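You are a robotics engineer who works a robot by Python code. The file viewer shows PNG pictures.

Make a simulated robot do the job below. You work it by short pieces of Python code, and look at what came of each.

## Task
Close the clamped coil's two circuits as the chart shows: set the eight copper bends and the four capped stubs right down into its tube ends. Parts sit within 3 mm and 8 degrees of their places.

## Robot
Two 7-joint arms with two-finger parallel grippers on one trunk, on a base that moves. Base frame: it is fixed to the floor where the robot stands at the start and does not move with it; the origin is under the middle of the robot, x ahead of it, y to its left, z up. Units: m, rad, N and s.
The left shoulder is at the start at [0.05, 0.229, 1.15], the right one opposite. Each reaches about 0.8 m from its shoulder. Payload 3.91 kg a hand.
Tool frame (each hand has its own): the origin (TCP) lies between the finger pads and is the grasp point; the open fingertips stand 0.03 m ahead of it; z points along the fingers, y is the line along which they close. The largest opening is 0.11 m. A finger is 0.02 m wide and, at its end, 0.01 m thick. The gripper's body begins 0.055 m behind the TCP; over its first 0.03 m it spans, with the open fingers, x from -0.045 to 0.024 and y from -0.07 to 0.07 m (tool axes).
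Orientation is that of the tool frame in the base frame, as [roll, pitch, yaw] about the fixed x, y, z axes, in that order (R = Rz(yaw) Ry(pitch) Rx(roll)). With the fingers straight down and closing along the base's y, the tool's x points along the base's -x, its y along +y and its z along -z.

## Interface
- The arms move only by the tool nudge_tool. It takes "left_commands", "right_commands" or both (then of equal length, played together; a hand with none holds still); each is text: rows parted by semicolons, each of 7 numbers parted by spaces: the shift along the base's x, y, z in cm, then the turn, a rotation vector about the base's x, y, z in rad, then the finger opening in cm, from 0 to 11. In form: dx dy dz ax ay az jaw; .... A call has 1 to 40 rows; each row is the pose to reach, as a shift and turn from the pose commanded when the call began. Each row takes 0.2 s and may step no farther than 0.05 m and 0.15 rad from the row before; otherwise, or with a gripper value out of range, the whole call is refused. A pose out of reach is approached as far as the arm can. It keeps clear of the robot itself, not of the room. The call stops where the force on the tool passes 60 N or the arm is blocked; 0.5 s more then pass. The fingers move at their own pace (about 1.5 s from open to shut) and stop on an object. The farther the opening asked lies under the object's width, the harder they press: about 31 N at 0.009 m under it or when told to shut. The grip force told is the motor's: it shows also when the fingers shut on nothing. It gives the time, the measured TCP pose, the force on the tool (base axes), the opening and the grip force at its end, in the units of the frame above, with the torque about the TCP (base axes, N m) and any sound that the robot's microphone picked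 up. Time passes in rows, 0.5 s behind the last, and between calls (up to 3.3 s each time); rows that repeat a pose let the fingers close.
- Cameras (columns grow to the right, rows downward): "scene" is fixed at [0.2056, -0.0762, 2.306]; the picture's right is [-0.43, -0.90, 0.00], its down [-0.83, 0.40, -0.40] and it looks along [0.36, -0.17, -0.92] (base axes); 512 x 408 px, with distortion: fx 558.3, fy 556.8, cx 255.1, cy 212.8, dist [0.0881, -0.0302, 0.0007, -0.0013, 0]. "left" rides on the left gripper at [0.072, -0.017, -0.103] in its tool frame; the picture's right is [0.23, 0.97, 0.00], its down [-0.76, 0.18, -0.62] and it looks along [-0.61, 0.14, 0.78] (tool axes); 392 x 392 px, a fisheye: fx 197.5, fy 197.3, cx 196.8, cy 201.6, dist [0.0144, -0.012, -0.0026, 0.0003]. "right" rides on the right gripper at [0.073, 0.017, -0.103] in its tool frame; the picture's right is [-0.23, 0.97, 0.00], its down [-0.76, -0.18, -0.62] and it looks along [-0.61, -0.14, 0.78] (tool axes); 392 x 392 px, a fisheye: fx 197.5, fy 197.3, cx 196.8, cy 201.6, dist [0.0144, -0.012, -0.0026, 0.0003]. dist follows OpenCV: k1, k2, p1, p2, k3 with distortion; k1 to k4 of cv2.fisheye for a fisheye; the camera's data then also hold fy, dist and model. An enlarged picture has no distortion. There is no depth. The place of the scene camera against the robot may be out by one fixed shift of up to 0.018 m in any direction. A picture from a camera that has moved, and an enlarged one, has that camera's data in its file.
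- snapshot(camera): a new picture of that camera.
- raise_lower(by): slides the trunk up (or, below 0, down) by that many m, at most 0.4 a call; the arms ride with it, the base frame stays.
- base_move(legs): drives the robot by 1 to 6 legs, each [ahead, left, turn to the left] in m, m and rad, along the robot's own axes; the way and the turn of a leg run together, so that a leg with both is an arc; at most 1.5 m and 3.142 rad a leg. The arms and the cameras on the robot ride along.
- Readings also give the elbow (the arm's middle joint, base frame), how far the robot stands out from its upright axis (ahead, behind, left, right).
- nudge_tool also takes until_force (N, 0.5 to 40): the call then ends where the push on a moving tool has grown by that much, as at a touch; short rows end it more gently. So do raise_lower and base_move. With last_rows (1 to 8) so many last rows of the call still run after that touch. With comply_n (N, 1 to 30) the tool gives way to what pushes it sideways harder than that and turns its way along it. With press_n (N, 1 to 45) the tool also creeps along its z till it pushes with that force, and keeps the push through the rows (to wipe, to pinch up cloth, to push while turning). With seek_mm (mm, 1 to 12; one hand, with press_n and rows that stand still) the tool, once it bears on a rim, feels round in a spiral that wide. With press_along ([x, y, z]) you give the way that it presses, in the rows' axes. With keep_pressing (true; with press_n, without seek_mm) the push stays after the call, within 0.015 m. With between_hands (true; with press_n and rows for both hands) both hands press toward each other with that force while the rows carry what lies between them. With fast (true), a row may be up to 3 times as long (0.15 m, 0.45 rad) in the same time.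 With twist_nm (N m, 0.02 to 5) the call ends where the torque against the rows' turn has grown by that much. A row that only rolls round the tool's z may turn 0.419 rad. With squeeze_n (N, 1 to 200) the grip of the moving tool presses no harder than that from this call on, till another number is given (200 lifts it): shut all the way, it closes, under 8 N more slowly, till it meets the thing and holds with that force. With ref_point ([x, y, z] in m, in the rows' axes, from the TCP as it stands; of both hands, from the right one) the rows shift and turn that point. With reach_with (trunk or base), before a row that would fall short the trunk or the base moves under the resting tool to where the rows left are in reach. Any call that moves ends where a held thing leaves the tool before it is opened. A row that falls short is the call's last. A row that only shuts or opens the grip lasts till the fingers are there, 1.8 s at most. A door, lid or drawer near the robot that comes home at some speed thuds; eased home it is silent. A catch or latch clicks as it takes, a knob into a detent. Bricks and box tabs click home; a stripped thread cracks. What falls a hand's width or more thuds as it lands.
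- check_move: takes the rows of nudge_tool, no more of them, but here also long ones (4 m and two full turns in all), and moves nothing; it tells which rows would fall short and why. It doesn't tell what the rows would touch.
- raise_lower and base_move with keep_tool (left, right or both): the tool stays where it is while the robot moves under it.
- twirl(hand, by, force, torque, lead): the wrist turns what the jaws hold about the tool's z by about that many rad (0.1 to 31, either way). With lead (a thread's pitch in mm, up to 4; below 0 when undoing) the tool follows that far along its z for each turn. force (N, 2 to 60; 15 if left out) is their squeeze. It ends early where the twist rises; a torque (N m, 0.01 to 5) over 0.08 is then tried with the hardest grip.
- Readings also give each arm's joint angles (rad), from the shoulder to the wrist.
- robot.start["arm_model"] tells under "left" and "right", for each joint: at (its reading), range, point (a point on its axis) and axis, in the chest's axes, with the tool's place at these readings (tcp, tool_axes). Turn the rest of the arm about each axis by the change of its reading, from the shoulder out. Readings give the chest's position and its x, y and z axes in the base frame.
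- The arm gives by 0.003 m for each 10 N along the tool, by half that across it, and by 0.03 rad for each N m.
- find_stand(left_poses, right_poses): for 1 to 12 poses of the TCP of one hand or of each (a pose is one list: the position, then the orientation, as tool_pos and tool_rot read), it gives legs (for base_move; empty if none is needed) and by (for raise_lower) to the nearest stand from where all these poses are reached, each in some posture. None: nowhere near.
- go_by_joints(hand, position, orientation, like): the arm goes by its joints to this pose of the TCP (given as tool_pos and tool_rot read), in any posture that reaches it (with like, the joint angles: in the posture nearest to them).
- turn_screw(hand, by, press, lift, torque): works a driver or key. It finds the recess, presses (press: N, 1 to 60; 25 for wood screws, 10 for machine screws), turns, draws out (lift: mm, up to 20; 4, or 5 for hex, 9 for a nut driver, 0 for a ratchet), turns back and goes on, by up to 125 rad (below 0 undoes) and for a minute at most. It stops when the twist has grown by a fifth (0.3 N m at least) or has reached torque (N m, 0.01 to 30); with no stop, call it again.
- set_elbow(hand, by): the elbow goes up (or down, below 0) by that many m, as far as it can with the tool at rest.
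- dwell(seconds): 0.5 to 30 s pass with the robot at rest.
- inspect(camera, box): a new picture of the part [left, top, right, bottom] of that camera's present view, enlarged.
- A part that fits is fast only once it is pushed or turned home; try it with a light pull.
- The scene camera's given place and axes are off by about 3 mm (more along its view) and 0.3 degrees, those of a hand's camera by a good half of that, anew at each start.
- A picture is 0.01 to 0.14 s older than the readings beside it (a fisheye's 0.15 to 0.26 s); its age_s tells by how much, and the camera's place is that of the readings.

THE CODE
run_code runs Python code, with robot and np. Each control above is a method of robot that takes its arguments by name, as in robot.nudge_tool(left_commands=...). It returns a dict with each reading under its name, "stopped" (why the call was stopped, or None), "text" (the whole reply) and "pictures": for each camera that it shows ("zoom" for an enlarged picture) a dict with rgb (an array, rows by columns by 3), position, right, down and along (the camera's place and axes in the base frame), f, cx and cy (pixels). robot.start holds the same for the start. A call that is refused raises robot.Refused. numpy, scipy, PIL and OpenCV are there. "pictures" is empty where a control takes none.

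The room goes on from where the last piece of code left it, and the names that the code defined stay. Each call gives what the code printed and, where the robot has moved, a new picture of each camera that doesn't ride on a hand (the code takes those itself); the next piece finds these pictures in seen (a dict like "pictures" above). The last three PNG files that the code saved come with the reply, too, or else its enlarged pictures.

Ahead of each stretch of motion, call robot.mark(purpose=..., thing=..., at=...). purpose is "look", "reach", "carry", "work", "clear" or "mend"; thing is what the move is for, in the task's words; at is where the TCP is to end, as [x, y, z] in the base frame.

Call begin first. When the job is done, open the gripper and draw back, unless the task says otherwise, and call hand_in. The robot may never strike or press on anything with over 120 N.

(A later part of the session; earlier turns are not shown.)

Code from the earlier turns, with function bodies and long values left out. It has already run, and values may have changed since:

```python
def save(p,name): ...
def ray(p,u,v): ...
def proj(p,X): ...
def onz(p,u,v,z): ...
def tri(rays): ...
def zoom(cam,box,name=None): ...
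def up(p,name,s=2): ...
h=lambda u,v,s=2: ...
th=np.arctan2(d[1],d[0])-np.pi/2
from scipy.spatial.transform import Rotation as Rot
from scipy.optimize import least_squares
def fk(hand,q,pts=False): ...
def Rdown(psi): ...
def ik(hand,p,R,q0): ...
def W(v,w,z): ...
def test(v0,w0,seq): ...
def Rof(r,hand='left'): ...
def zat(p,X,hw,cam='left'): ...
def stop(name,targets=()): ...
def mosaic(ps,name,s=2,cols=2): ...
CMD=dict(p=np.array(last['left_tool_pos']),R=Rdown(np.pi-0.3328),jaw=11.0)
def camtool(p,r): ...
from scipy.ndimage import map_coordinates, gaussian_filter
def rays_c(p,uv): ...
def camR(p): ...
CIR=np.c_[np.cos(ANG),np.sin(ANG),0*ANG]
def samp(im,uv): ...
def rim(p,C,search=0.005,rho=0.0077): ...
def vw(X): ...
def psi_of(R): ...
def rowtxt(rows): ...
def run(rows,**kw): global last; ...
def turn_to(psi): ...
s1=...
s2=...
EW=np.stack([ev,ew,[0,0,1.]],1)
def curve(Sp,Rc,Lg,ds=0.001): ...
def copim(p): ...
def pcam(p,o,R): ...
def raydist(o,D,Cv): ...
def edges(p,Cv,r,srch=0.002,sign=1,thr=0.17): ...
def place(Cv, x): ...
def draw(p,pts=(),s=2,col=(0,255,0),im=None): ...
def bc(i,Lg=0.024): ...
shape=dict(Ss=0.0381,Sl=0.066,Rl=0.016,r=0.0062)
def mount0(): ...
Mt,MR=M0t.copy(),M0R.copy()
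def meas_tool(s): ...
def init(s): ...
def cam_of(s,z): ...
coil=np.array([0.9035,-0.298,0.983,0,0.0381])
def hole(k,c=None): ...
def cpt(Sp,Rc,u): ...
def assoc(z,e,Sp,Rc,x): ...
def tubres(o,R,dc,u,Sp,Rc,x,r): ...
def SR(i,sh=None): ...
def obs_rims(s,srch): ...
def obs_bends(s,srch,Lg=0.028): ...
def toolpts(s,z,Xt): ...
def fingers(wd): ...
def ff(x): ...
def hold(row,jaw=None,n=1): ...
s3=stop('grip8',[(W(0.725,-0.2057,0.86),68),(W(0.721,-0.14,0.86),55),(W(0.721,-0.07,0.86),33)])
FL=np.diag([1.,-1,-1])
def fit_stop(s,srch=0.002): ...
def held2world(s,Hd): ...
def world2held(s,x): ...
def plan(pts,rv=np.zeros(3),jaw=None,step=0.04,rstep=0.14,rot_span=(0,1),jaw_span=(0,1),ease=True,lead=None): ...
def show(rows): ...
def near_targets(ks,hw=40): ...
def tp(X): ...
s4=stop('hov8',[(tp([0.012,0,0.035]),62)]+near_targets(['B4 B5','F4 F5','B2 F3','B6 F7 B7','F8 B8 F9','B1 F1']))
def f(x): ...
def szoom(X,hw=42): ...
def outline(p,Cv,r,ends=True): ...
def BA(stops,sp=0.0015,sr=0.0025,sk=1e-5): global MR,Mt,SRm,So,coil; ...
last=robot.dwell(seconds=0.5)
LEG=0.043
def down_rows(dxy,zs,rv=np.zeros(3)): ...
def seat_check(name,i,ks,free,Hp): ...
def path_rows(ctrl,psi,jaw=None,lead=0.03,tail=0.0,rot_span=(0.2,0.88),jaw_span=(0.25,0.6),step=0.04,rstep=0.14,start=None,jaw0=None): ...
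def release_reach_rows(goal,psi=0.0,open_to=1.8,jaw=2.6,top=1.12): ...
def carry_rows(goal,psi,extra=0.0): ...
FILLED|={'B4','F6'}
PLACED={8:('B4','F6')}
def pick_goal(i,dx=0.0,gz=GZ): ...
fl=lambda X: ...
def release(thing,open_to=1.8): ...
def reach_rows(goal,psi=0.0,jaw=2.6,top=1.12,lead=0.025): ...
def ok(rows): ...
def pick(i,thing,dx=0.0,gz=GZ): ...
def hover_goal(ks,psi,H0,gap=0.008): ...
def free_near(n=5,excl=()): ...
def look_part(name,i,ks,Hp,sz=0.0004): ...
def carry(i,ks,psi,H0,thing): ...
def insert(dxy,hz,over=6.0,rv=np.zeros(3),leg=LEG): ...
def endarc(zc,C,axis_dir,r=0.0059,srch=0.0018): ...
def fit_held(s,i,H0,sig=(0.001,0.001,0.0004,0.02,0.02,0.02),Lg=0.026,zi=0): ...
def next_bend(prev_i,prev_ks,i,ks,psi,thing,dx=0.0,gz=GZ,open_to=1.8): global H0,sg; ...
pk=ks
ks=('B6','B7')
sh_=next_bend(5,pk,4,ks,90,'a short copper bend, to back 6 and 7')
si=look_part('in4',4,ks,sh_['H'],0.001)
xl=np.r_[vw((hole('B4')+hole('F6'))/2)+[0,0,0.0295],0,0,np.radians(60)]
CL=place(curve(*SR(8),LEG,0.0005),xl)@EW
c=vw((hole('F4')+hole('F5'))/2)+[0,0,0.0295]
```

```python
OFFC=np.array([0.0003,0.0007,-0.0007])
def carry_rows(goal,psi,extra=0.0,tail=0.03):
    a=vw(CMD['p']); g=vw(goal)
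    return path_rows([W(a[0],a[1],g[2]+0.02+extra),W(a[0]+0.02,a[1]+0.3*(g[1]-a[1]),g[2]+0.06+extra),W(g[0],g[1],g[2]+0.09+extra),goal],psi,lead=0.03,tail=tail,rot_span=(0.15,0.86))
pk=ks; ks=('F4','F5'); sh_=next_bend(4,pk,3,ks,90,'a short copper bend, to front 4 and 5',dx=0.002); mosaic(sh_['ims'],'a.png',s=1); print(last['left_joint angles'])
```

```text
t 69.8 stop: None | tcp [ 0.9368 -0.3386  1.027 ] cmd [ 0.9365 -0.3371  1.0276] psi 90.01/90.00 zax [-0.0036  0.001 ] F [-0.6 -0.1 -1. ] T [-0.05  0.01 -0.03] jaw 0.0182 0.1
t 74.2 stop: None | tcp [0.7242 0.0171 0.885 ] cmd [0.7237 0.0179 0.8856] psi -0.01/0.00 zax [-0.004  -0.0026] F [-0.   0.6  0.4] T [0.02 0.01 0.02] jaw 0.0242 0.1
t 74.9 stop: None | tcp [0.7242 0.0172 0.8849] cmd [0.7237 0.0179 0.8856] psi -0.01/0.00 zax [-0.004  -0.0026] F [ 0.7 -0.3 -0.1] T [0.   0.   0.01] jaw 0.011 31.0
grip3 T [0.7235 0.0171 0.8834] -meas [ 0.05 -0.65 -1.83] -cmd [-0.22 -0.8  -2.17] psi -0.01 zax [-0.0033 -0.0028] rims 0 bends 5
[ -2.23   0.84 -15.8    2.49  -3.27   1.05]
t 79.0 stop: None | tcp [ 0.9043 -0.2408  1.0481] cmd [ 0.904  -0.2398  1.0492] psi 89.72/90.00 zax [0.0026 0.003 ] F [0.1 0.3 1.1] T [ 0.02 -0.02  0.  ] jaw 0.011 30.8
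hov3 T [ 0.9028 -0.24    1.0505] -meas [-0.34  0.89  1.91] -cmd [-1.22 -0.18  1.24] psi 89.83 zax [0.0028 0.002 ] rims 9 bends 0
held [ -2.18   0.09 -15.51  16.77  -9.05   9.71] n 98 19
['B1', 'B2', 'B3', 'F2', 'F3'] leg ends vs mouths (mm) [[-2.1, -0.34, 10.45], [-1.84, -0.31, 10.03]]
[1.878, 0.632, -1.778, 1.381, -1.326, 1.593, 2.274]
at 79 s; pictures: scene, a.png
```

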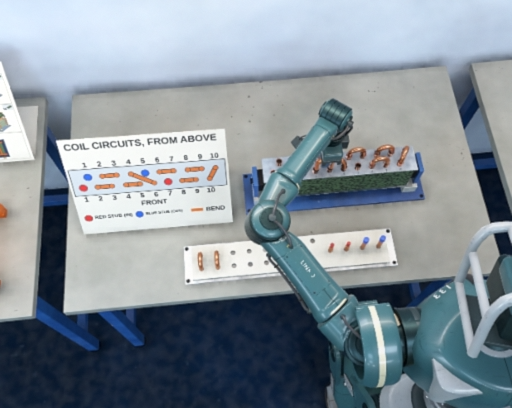

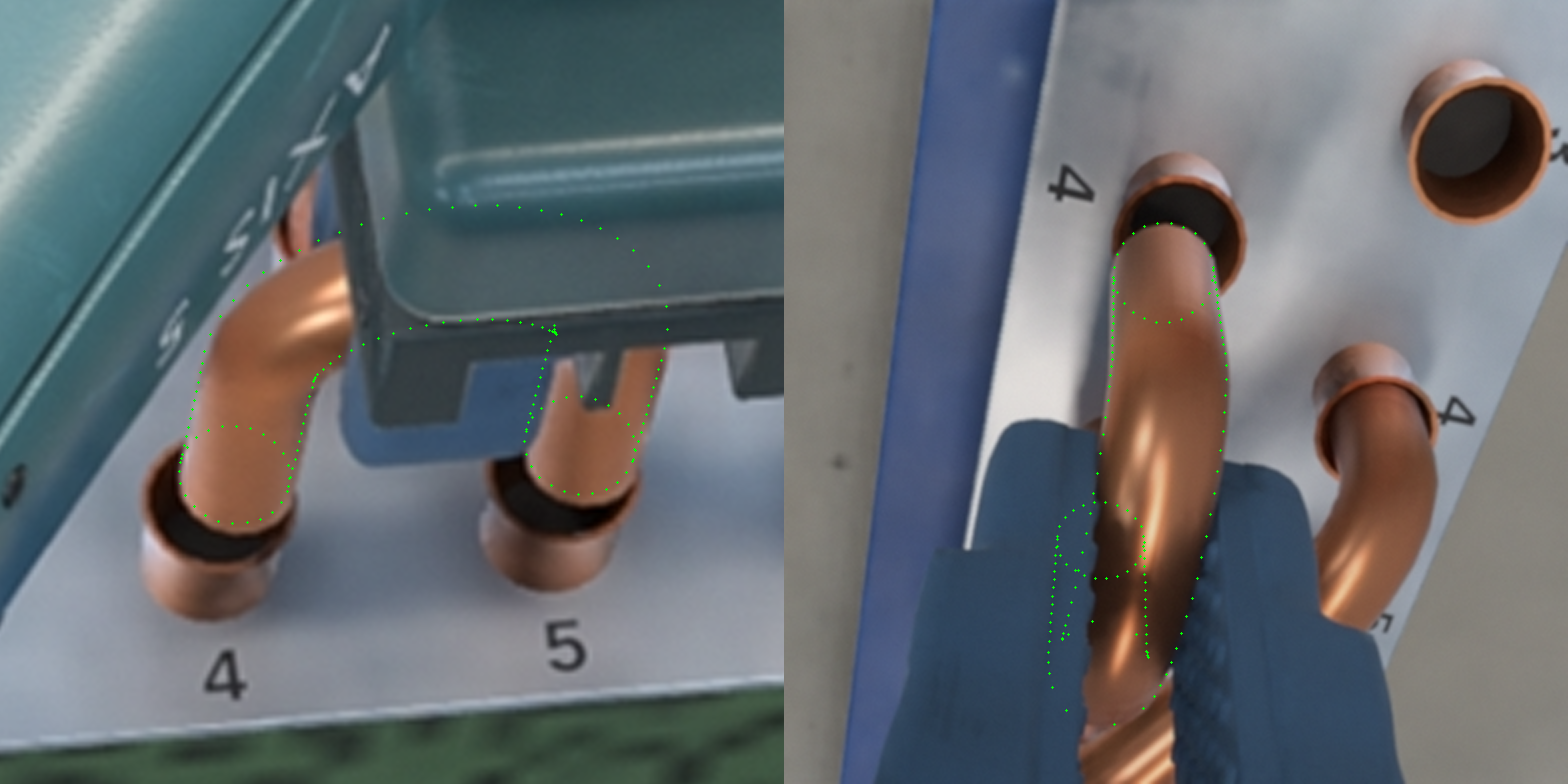

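```python
r=insert((0.0019,0.0009),sh_['H'][2],over=6.0)
si=look_part('in3',3,ks,sh_['H'],0.001); mosaic(si['ims'],'a.png',s=1)
```

```text
t 81.4 stop: None | tcp [ 0.9068 -0.2392  1.0273] cmd [ 0.9059 -0.2389  1.0214] psi 89.95/90.00 zax [ 0.0036 -0.001 ] F [-2.2  0.4 11.8] T [ 0.01  0.16 -0.01] jaw 0.011 31.7
in3 T [ 0.9048 -0.2385  1.0264] -meas [-0.89  1.16 -0.76] -cmd [-1.09  0.35  5.02] psi 89.94 zax [ 0.0038 -0.0007] rims 4 bends 0
held [ -2.04  -0.02 -15.25  15.94 -12.39   8.09] n 102 0
['B2', 'B3', 'F2', 'F3'] leg ends vs mouths (mm) [[0.12, 1.21, -13.29], [0.39, 1.25, -13.74]]
at 81 s; pictures: scene, a.png
```

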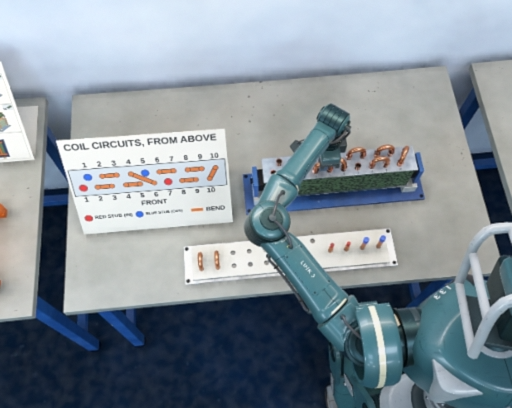

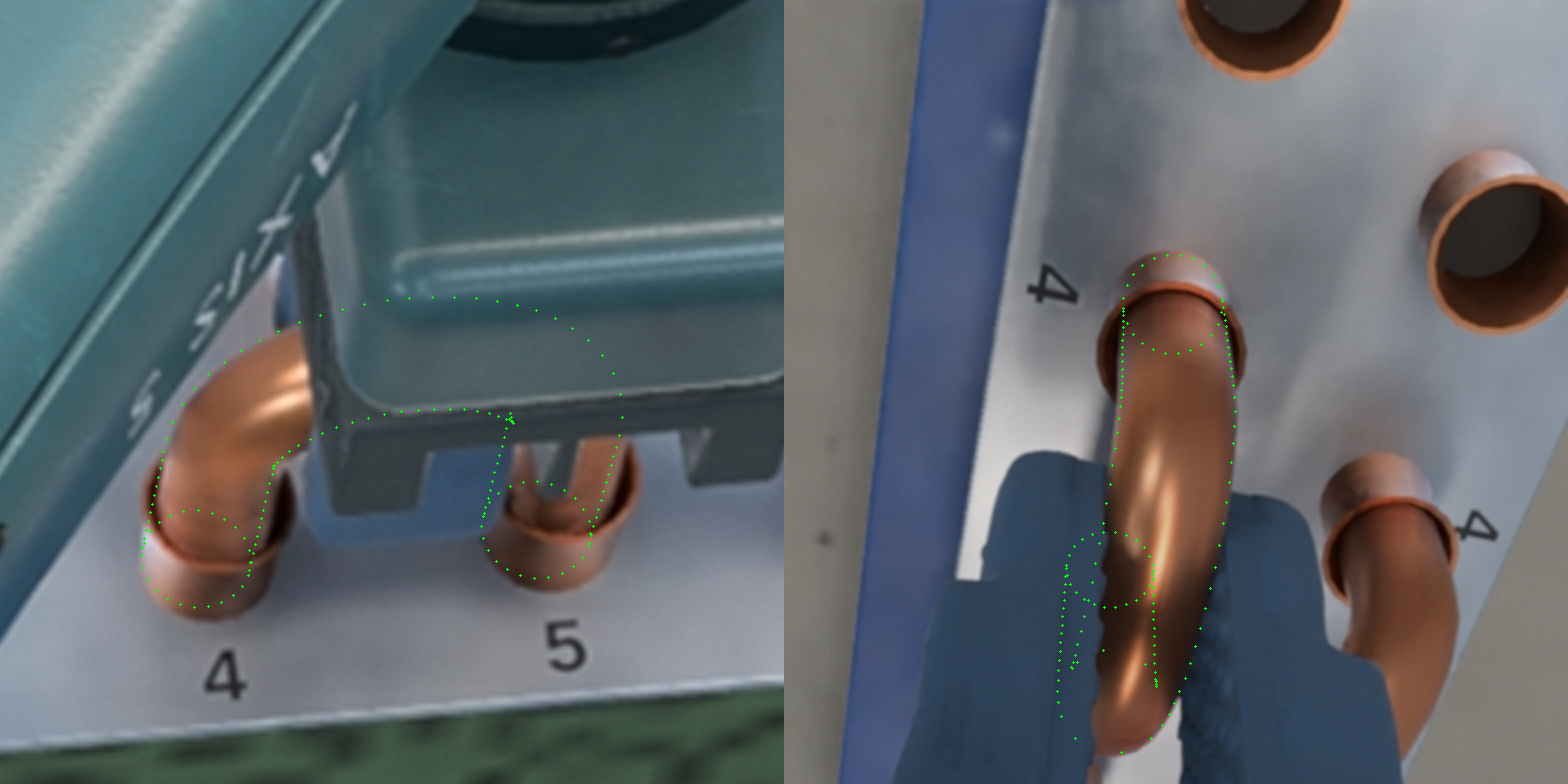

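```python
def release(thing,open_to=1.8):
    dz=max(0,last['left_tool_pos'][2]-CMD['p'][2]-0.001); d=np.clip(np.array(last['left_ft_force'][:2])*0.03,-0.08,0.08)
    robot.mark(purpose='clear',thing=thing,at=fl(CMD['p']+[0,0,dz]))
    return run([np.array([d[0],d[1],dz*100,0,0,0,CMD['jaw']]),np.array([d[0],d[1],dz*100,0,0,0,open_to])])
OFFC=np.array([-0.0003,0.0003,-0.0007])
pk=ks; ks=('B2','B3'); sh_=next_bend(3,pk,2,ks,90,'a short copper bend, to back 2 and 3',open_to=1.65); mosaic(sh_['ims'],'a.png',s=1); print(last['left_joint angles'])
```

```text
t 82.3 stop: None | tcp [ 0.9064 -0.2398  1.0262] cmd [ 0.9053 -0.2388  1.0263] psi 89.95/90.00 zax [-0.0026  0.    ] F [ 0.6 -0.7 -0.1] T [-0.03 -0.    0.  ] jaw 0.016 0.2
t 86.4 stop: None | tcp [0.7215 0.0638 0.8841] cmd [0.7217 0.0628 0.8856] psi 0.11/0.00 zax [-0.004  -0.0016] F [-0.1 -0.1  0. ] T [ 0.    0.   -0.01] jaw 0.026 0.0
t 87.2 stop: None | tcp [0.7213 0.0641 0.8841] cmd [0.7217 0.0628 0.8856] psi 0.11/0.00 zax [-0.003  -0.0016] F [-0.9 -0.  -0.5] T [-0.02  0.02 -0.04] jaw 0.0113 31.5
grip2 T [0.7204 0.0624 0.883 ] -meas [-0.77 -1.27 -1.78] -cmd [-1.35 -0.46 -2.55] psi 0.12 zax [-0.0039 -0.002 ] rims 0 bends 3
[  0.91   0.49 -15.41   1.63  -3.91  -1.26]
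t 91.5 stop: None | tcp [ 0.9392 -0.1845  1.0474] cmd [ 0.9375 -0.1855  1.0488] psi 89.78/90.00 zax [-0.0006 -0.002 ] F [-0.3 -0.   0.2] T [-0.01 -0.   -0.02] jaw 0.0113 31.2
hov2 T [ 0.9375 -0.1851  1.0469] -meas [-1.02  0.24 -0.78] -cmd [-0.04  0.39 -1.87] psi 89.83 zax [-0.    -0.002] rims 4 bends 0
held [  1.24   0.1  -15.19  19.67  -8.05   5.08] n 100 19
['B1', 'F1', 'F2', 'F3'] leg ends vs mouths (mm) [[-0.52, 0.63, 7.17], [-0.44, 0.67, 6.94]]
[1.834, 0.634, -1.758, 1.159, -1.363, 1.628, 2.059]
at 91 s; pictures: scene, a.png
```

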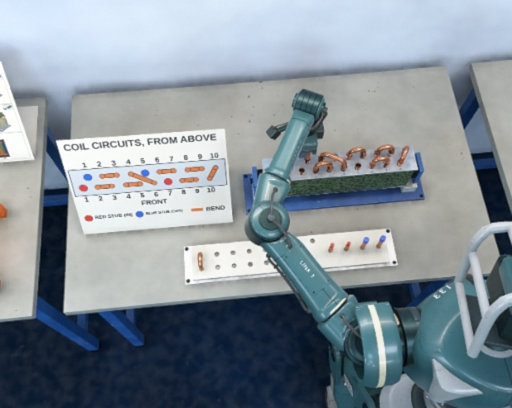

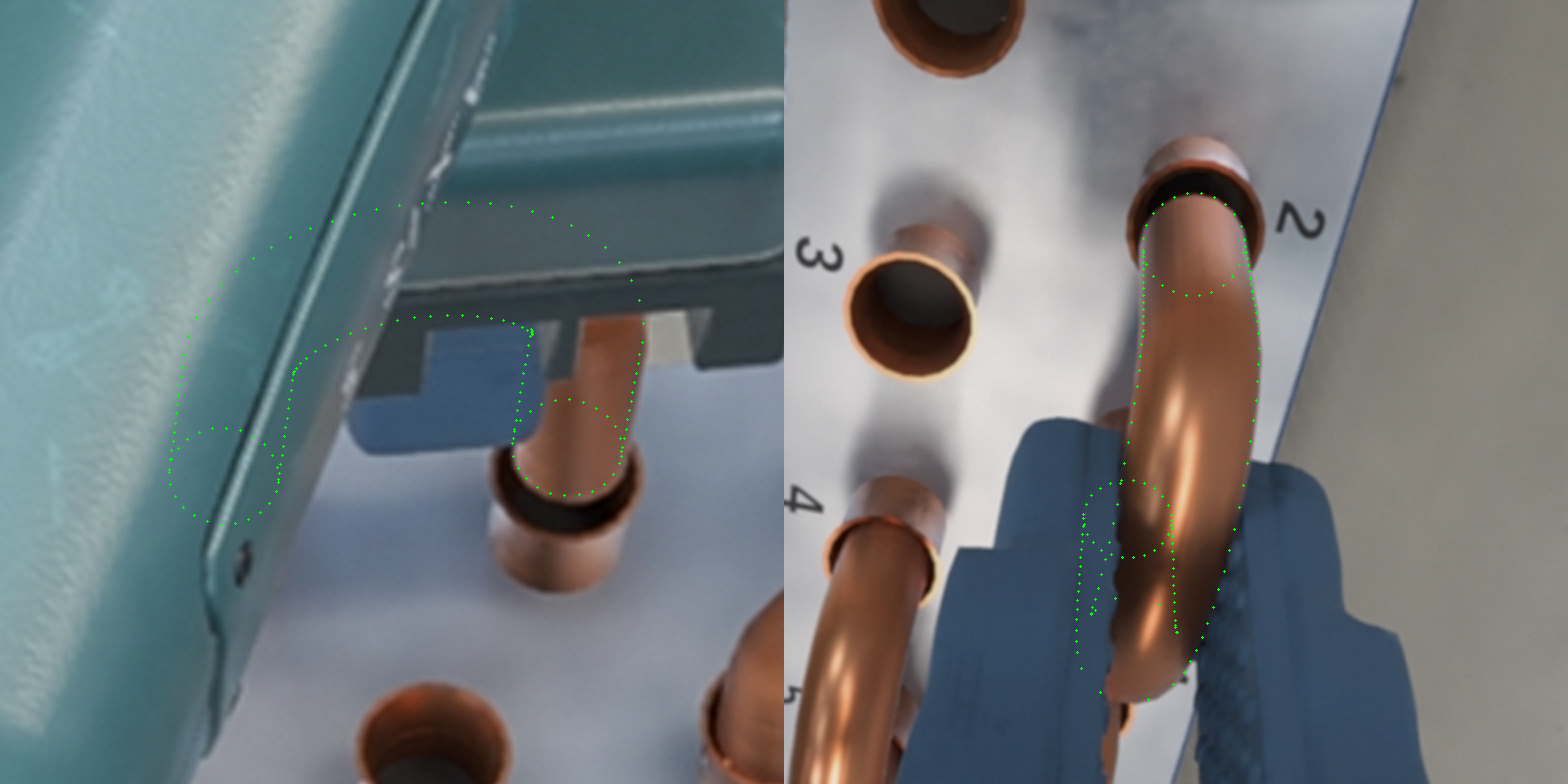

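```python
r=insert((0.0005,-0.0002),sh_['H'][2],over=6.0)
si=look_part('in2',2,ks,sh_['H'],0.001); mosaic(si['ims'],'a.png',s=1)
```

```text
t 93.9 stop: None | tcp [ 0.938  -0.1854  1.0275] cmd [ 0.938  -0.1857  1.0211] psi 89.83/90.00 zax [ 0.0056 -0.001 ] F [-0.2  1.3 10.9] T [0.05 0.01 0.02] jaw 0.0113 31.8
in2 T [ 0.9373 -0.1852  1.0266] -meas [-0.08  0.82 -0.83] -cmd [-0.76  0.48  5.5 ] psi 89.84 zax [ 0.0063 -0.0029] rims 4 bends 0
held [  1.56   0.03 -14.82  19.86 -14.7    6.  ] n 86 0
['B1', 'F1', 'F2', 'F3'] leg ends vs mouths (mm) [[-0.34, 1.07, -12.7], [-0.22, 1.11, -13.15]]
at 94 s; pictures: scene, a.png
```

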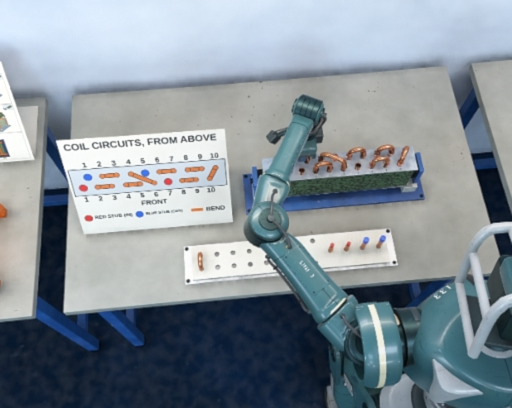

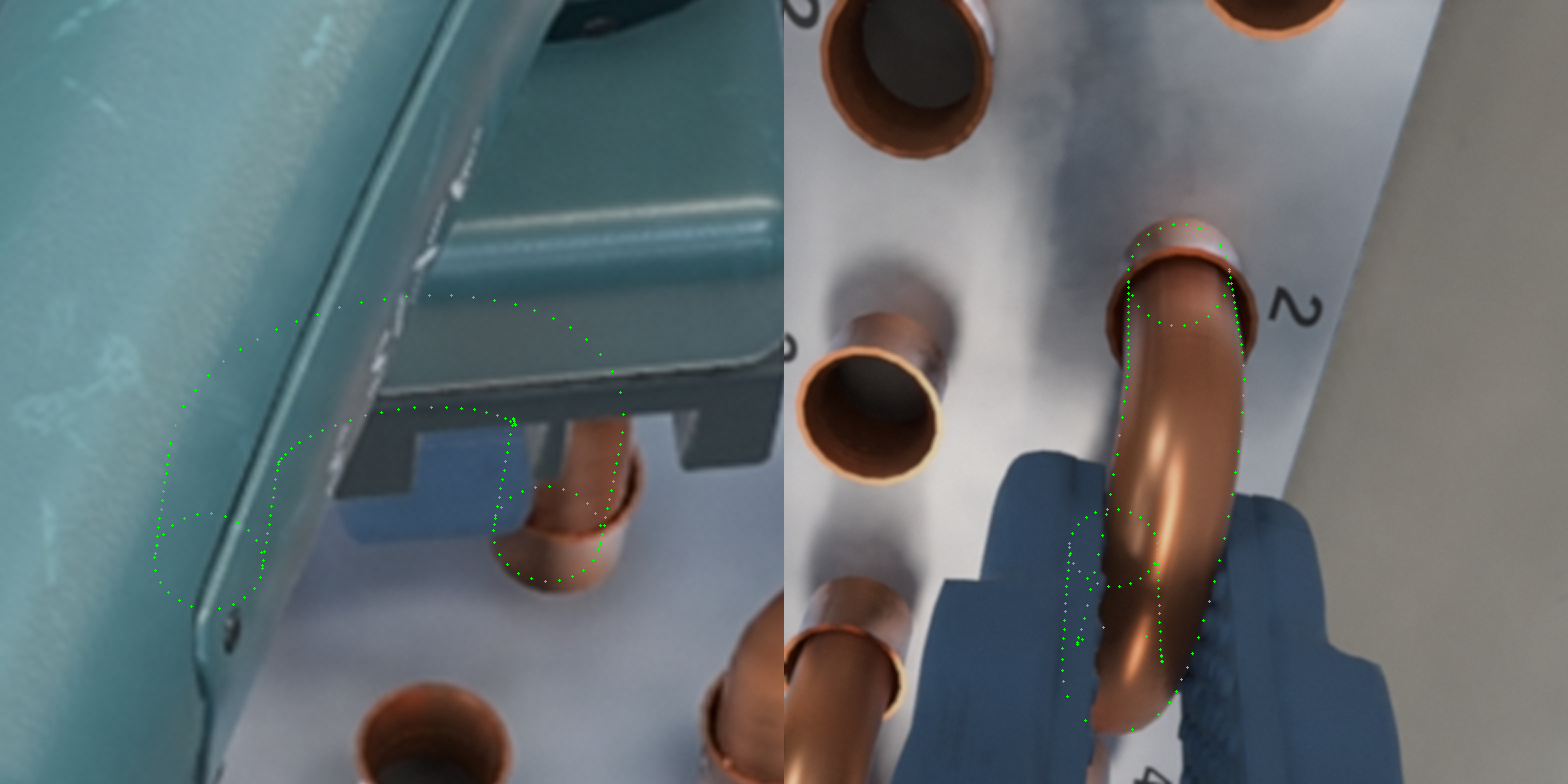

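```python
OFFC=np.array([-0.0008,0.0003,-0.0007]); OFFP=np.array([-0.0008,-0.0003,-0.001])
pk=ks; ks=('F2','F3'); sh_=next_bend(2,pk,1,ks,90,'the last short copper bend, to front 2 and 3'); mosaic(sh_['ims'],'a.png',s=1); print(last['left_joint angles'])
```

```text
t 94.6 stop: None | tcp [ 0.9383 -0.1867  1.0256] cmd [ 0.938  -0.1853  1.0265] psi 89.78/90.00 zax [-0.0056 -0.004 ] F [0.  0.  0.2] T [-0.01  0.03 -0.01] jaw 0.0182 0.1
t 99.0 stop: None | tcp [0.7212 0.1078 0.8855] cmd [0.722  0.1081 0.8866] psi 0.11/0.00 zax [0.001  0.0016] F [-0.5  0.9  0.2] T [ 0.01 -0.02 -0.01] jaw 0.0243 0.0
t 99.8 stop: None | tcp [0.7222 0.1082 0.8874] cmd [0.722  0.1081 0.8866] psi 0.11/0.00 zax [0.001  0.0016] F [-0.1 -0.7 -0.2] T [0. 0. 0.] jaw 0.0113 31.2
grip1 T [0.7214 0.108  0.887 ] -meas [ 0.07 -0.77 -0.08] -cmd [-0.62 -0.06  0.45] psi 0.16 zax [0.0001 0.0003] rims 0 bends 1
[ -0.18  -0.25 -19.41  -0.6    0.14  -1.91]
t 103.9 stop: None | tcp [ 0.9059 -0.1646  1.0516] cmd [ 0.9051 -0.1654  1.0528] psi 90.12/90.00 zax [-0.0036 -0.002 ] F [ 0.7 -0.2 -0.3] T [ 0.   -0.03 -0.02] jaw 0.0113 30.8
hov1 T [ 0.9053 -0.1648  1.0521] -meas [ 0.52 -0.32  0.62] -cmd [ 0.19  0.56 -0.73] psi 90.11 zax [-0.001 -0.002] rims 3 bends 0
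held [  0.08  -0.3  -19.15  11.37 -18.3    8.04] n 106 19
['B1', 'F1'] leg ends vs mouths (mm) [[0.76, 1.17, 8.55], [1.13, 1.21, 7.93]]
[1.784, 0.775, -1.616, 1.34, -1.443, 1.705, 2.126]
at 104 s; pictures: scene, a.png
```

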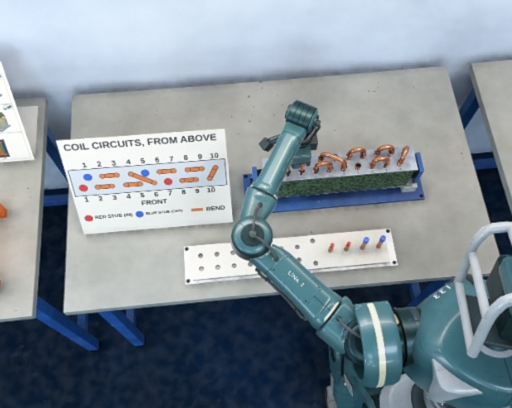

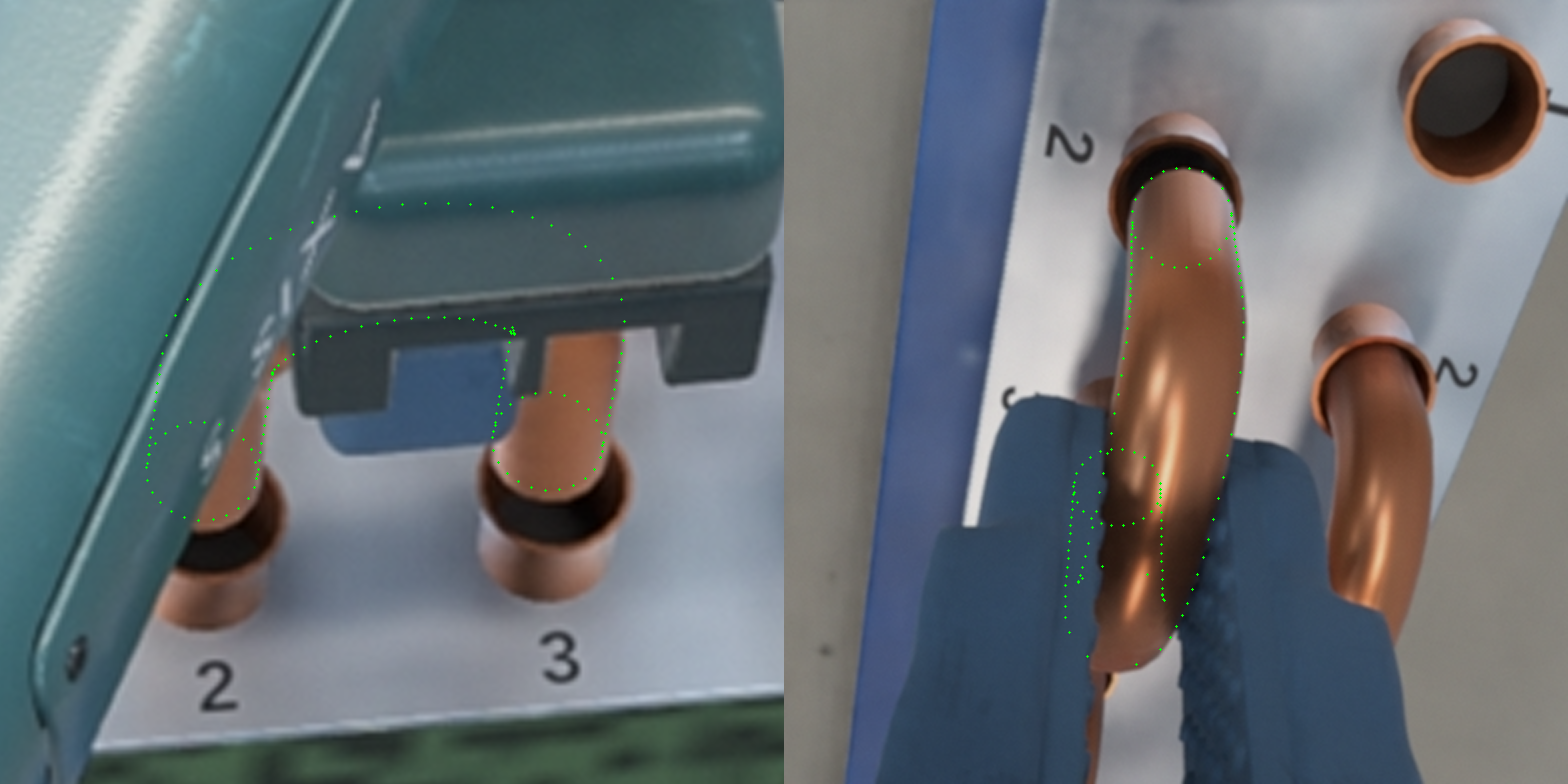

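```python
r=insert((-0.0005,-0.0007),sh_['H'][2],over=7.0)
si=look_part('in1',1,ks,sh_['H'],0.001); mosaic(si['ims'],'a.png',s=1)
ST={i:np.array([0.7210,-0.2064-0.045*(i-8),0.8246,0,0,0]) for i in range(9,13)}
# profile: (height above foot, radius)
PROF={'red':[(0,.006),(0.036,.006),(0.050,.0045),(0.0501,.0052),(0.064,.0052)],'blue':[(0,.006),(0.070,.006),(0.0701,.0072),(0.084,.0072)]}
kind=lambda i:'red' if i<11 else 'blue'
def stub_out(p,i,x):
    return proj(p,np.concatenate([place(CIR[::2]*r_+[0,0,z_],x) for z_,r_ in PROF[kind(i)]]))
ims=[]
for s,z in [(s1,s1['z'][3]),(s1,s1['z'][4]),(s2,s2['z'][1]),(s2,s2['z'][2]),(s4,s4['z'][7]),(s3,s3['z'][0])]:
    ims.append(draw(z,np.concatenate([stub_out(cam_of(s,z),i,ST[i]) for i in ST])))
mosaic(ims,'b.png',s=0.8,cols=3)
```

```text
t 106.3 stop: None | tcp [ 0.9047 -0.1665  1.0294] cmd [ 0.9046 -0.1661  1.0241] psi 90.12/90.00 zax [ 0.0056 -0.001 ] F [-0.2  1.2  8.5] T [ 0.08  0.06 -0.05] jaw 0.0113 30.8
in1 T [ 0.9036 -0.1658  1.0287] -meas [-0.43  0.8  -0.4 ] -cmd [-0.99  0.33  4.68] psi 90.17 zax [ 0.0059 -0.0011] rims 2 bends 0
held [  0.19  -0.1  -18.44  16.76 -20.55  10.49] n 110 0
['B1', 'F1'] leg ends vs mouths (mm) [[-1.01, 0.49, -14.02], [-0.5, 0.53, -14.76]]
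at 106 s; pictures: scene, a.png, b.png
```

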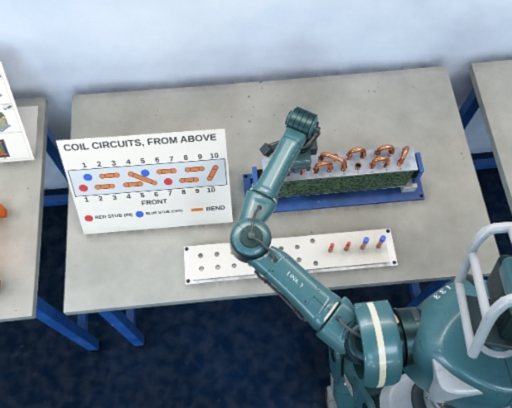

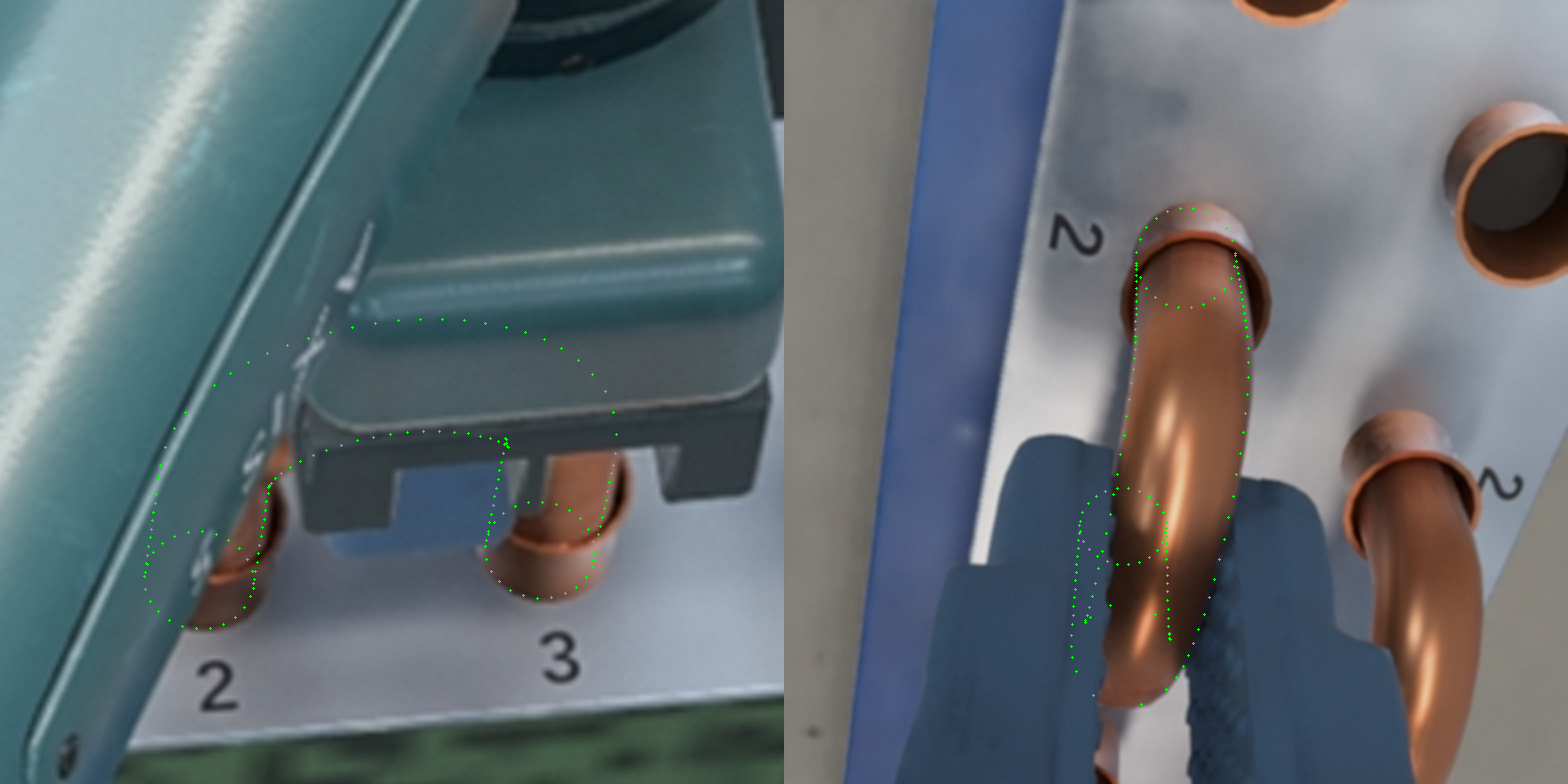

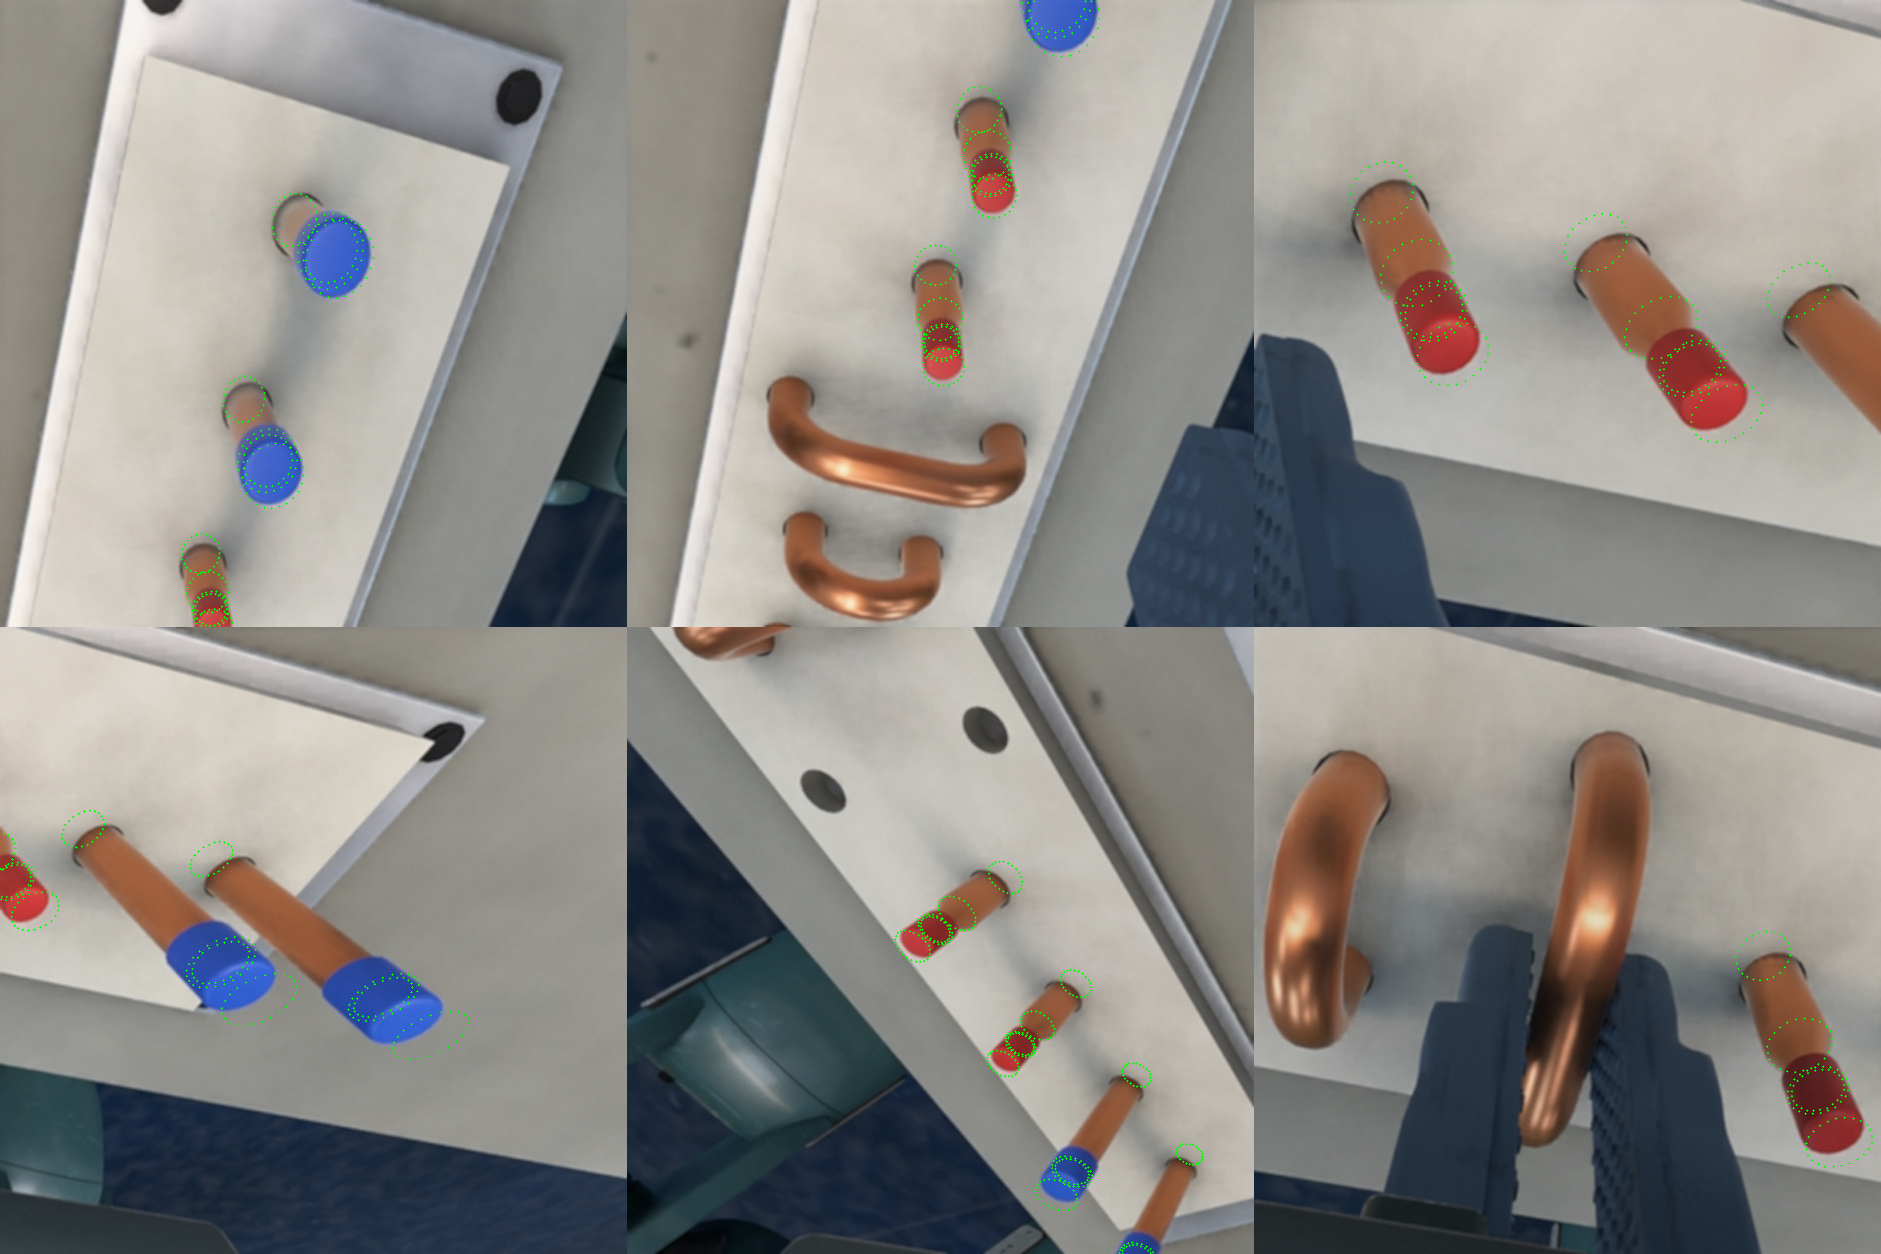

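```python
FILLED.update(ks); PLACED[1]=ks
PROF={'red':[(0,.006),(0.036,.006),(0.047,.0048),(0.062,.0048)],'blue':[(0,.006),(0.067,.007),(0.081,.007)]}
GS={'red':0.075,'blue':0.092}
def pick_stub(i,thing,top=1.12,lead=0.025):
    g=EW@(ST[i][:3]+[0,0,GS[kind(i)]]-np.array([-0.0004,0,-0.0005])); rows=reach_rows(g,0.0,jaw=2.4 if kind(i)=='red' else 2.8,top=top,lead=lead); ok(rows)
    robot.mark(purpose='reach',thing=thing,at=fl(g)); r=run(rows); assert not r['stopped'] and np.linalg.norm(r['left_ft_force'])<4
    r=run([np.zeros(7)])
    s=stop('grip%d'%i,[(tp([0.0,0,0.04]),42),(W(0.721,ST[i][1]+0.065,0.84),45),(W(0.721,ST[i][1]-0.07,0.86),45)])
    init(s); s['T']=s['T']+W(0.0002,-0.0007,-0.0008); print('T',vw(s['T']))
    s['H']=world2held(s,ST[i]); print((s['H']*1000).round(2))
    mosaic([draw(z,np.concatenate([stub_out(cam_of(s,z),j,ST[j]) for j in ST if j>=i])) for z in s['z']],'a.png',s=0.7,cols=3)
    return s
release('the seated copper bend')
sg=pick_stub(9,'a red capped stub')
```

```text
t 107.1 stop: None | tcp [ 0.9041 -0.1651  1.0275] cmd [ 0.9045 -0.1658  1.0284] psi 90.12/90.00 zax [ 0.0036 -0.001 ] F [-0.3 -0.7  0.6] T [ 0.01 -0.03  0.02] jaw 0.0183 0.0
t 111.1 stop: None | tcp [ 0.7225 -0.2528  0.9006] cmd [ 0.7214 -0.2514  0.9001] psi 0.05/0.00 zax [0.004  0.0016] F [0.5 0.2 0.2] T [-0.01  0.02  0.02] jaw 0.024 0.0
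t 111.8 stop: None | tcp [ 0.7225 -0.2527  0.9005] cmd [ 0.7214 -0.2514  0.9001] psi 0.05/0.00 zax [0.004  0.0016] F [-0.6  0.7  0.5] T [0. 0. 0.] jaw 0.009 31.2
T [ 0.7216 -0.2535  0.9   ]
[ -0.84   2.   -75.41  -1.05   3.2   -2.01]
at 112 s; pictures: scene, a.png
```

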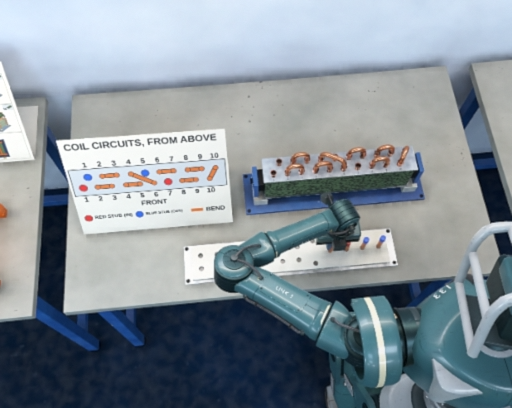

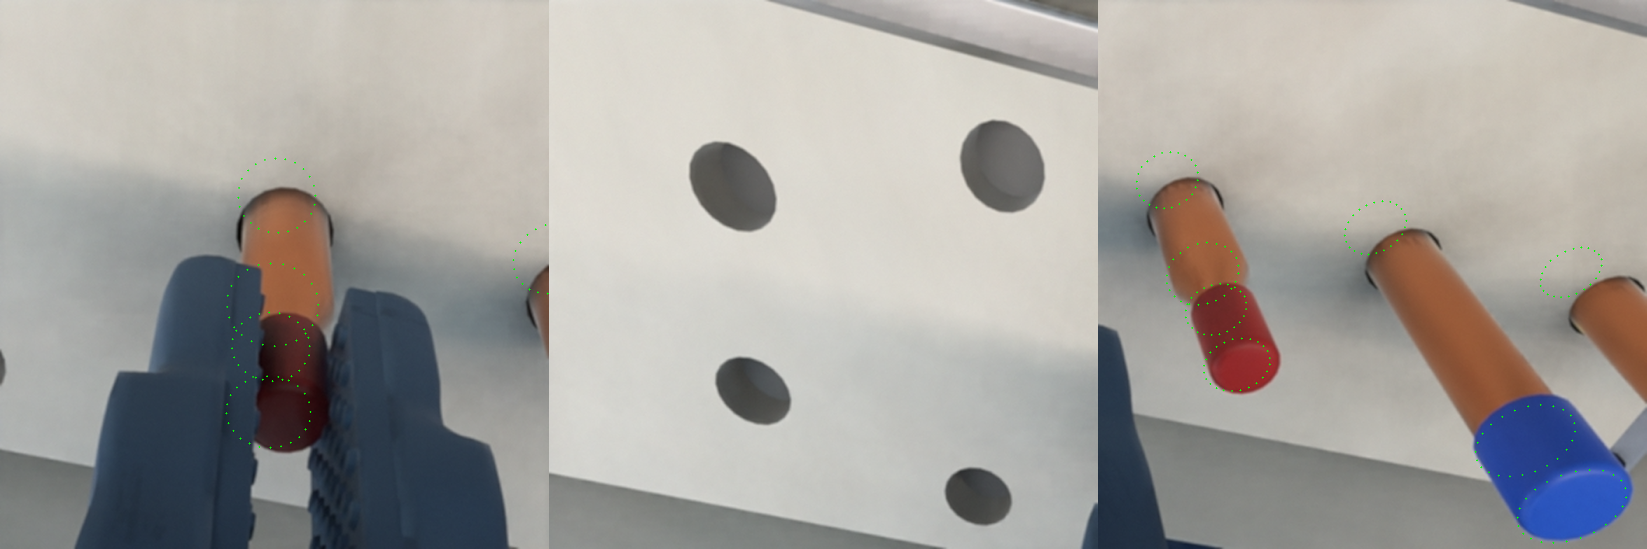

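```python
def placed_pose(i):
    a,b=[vw(hole(k)) for k in PLACED[i]]; d=a-b
    return np.r_[(a+b)/2+[0,0,LEG-0.0135],0,0,np.arctan2(d[1],d[0])]
def rim_arc(zc,C,o,srch=0.0013):
    im=gaussian_filter(zc['rgb'][...,0].astype(float),0.7); a0=np.arctan2(*(o-C)[[1,0]]); rr=np.arange(0.0076-srch,0.0076+srch,0.00004); out=[]
    for a in a0+np.linspace(-1.4,1.4,29):
        uv=proj(zc,C+rr[:,None]*[np.cos(a),np.sin(a),0]); b=samp(im,uv); g=np.gradient(gaussian_filter(np.log(b+20),2)); k=np.argmax(g)
        if 3<k<len(rr)-4: out.append(uv[k])
    return np.array(out).reshape(-1,2)
def look_stub(name,i,k,H0):
    o=CMD['p']+CMD['R']@Mt
    near=sorted(PLACED,key=lambda j:np.linalg.norm(EW@placed_pose(j)[:3]-hole(k)))[:5]
    s=stop(name,[(tp([0.0,0,0.055]),40)]+[(EW@placed_pose(j)[:3]-[0,0,0.01],45) for j in near]+near_targets(free_near(excl=[k]),33)); s['filled']=list(FILLED)+[k]
    init(s); tm,Rm=meas_tool(s); tm=tm+W(0,0.0005,-0.0003); s['T']=tm.copy(); rob=lambda a:np.sign(a)*np.sqrt(np.log1p(a*a)); z0=s['z'][0]
    for it,sr in enumerate((0.003,0.0015,0.001,0.001)):
        obs_rims(s,sr+0.001); ed=[]
        for z,j in zip(s['z'][1:],near):
            copim(z); zc=cam_of(s,z); e=edges(zc,place(curve(*SR(j),0.022,0.001),placed_pose(j)),shape['r'],sr)
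            if len(e)>12: ed.append((j,)+assoc(zc,e,*SR(j),placed_pose(j)))
        zc=cam_of(s,z0); ra=rim_arc(zc,hole(k),zc['position']) if it>1 else np.zeros((0,2)); da=rays_c(z0,ra)
        def f(x):
            t=s['T']+x[:3]*1e-3; R=Rot.from_rotvec(x[3:6]*1e-3).as_matrix()@s['R']; o=t+R@Mt; Rc=R@MR
            out=[(t-tm)/[0.001,0.001,0.0015],Rot.from_matrix(R@Rm.T).as_rotvec()/0.0015,x[6:]/0.5]
            if s['rims']: out.append(2*rob(np.cross((np.array([hole(q) for q,_ in s['rims']])-o)@Rc,np.array([d for _,d in s['rims']])).ravel()/0.00016))
            for n,(j,dc,u) in enumerate(ed): out.append(0.4*rob(tubres(o,Rc,dc,u,*SR(j),placed_pose(j)+np.r_[x[6+2*n:8+2*n]*1e-3,0,0,0,0],shape['r'])/0.0002))
            D=da@Rc.T; out.append(0.7*rob((np.linalg.norm(o+D*((coil[2]-o[2])/D[:,2])[:,None]-hole(k),axis=1)-0.0076)/0.00015))
            return np.concatenate(out)
        x=least_squares(f,np.zeros(6+2*len(ed)),method='lm').x*1e-3; s['T']=s['T']+x[:3]; s['R']=Rot.from_rotvec(x[3:6]).as_matrix()@s['R']
    print(name,'T',vw(s['T']),'-meas',(vw(s['T']-meas_tool(s)[0])*1000).round(2),'-cmd',(vw(s['T']-s['cmd'][0])*1000).round(2),'rims',len(s['rims']),'bends',len(ed),'arc',len(ra))
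    copim(z0); zc=cam_of(s,z0); o=zc['position']; Hd=H0.copy(); C=EW@held2world(s,Hd)[:3]; ea=np.zeros((0,2))
    if C[2]>coil[2]+0.002:
        for sr in (0.003,0.0015):
            d=o-C; ea=np.concatenate([endarc(zc,C,Rot.from_rotvec([0,0,q]).apply(d),srch=sr) for q in (-0.3,0.3)]); D=rays_c(zc,ea)@camR(zc).T; X=o+D*((C[2]-o[2])/D[:,2])[:,None]
            if len(ea)>8: C[:2]+=1e-3*least_squares(lambda x:np.linalg.norm(X[:,:2]-C[:2]-x*1e-3,axis=1)*1e3-5.9,[0,0],loss='cauchy',f_scale=0.15).x
        Hd[:3]=FL@s['R'].T@(C-s['T'])
    L=GS[kind(i)]-0.02; Hd[3]=Hd[1]/L; Hd[4]=-(Hd[0]-H0[0])/L+H0[4]
    s['H']=Hd; print('held',(Hd*1000).round(2),len(ea),'foot vs mouth (mm)',(vw(C-hole(k))*1000).round(2))
    zs=szoom(hole(k)+[0,0,0.02]); x=held2world(s,Hd)
    im=draw(z0,stub_out(zc,i,x)); draw(z0,proj(zc,hole(k)+CIR*0.0076),im=im,col=(0,200,255)); draw(z0,ea,im=im,col=(255,255,0))
    s['ims']=[draw(zs,stub_out(zs,i,x),s=4)[428:1212,632:1416],im]
    return s
def carry_stub(i,k,sg,thing,tail,extra=0.0):
    Hh=np.array([sg['H'][0]*0.5,0,sg['H'][2],0,0,0]); g=hole(k)+[0,0,0.008]-Rdown(th)@FL@Hh[:3]-W(-0.0002,0.0002,-0.0007)
    rows=carry_rows(g,0.0,extra=extra,tail=tail); ok(rows)
    robot.mark(purpose='carry',thing=thing,at=fl(g-[0,0,0.0215])); r=run(rows); assert not r['stopped']
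    return Hh
Hs=carry_stub(9,'F1',sg,'a red capped stub, to front 1',0.035)
sh_=look_stub('hov9',9,'F1',Hs); mosaic(sh_['ims'],'a.png',s=1)
```

```text
t 115.1 stop: None | tcp [ 0.905  -0.1092  1.0652] cmd [ 0.9047 -0.1085  1.0658] psi 0.05/0.00 zax [-0.001   0.0016] F [-1.  -0.1 -0.4] T [-0.01  0.03 -0.01] jaw 0.009 31.3
hov9 T [ 0.904  -0.1082  1.0682] -meas [0.3  0.81 1.38] -cmd [-0.76  0.26  2.39] rims 1 bends 5 arc 29
held [ -1.05   0.23 -75.41   4.26  11.52   0.  ] 37 foot vs mouth (mm) [-1.37  0.28 11.1 ]
at 115 s; pictures: scene, a.png
```

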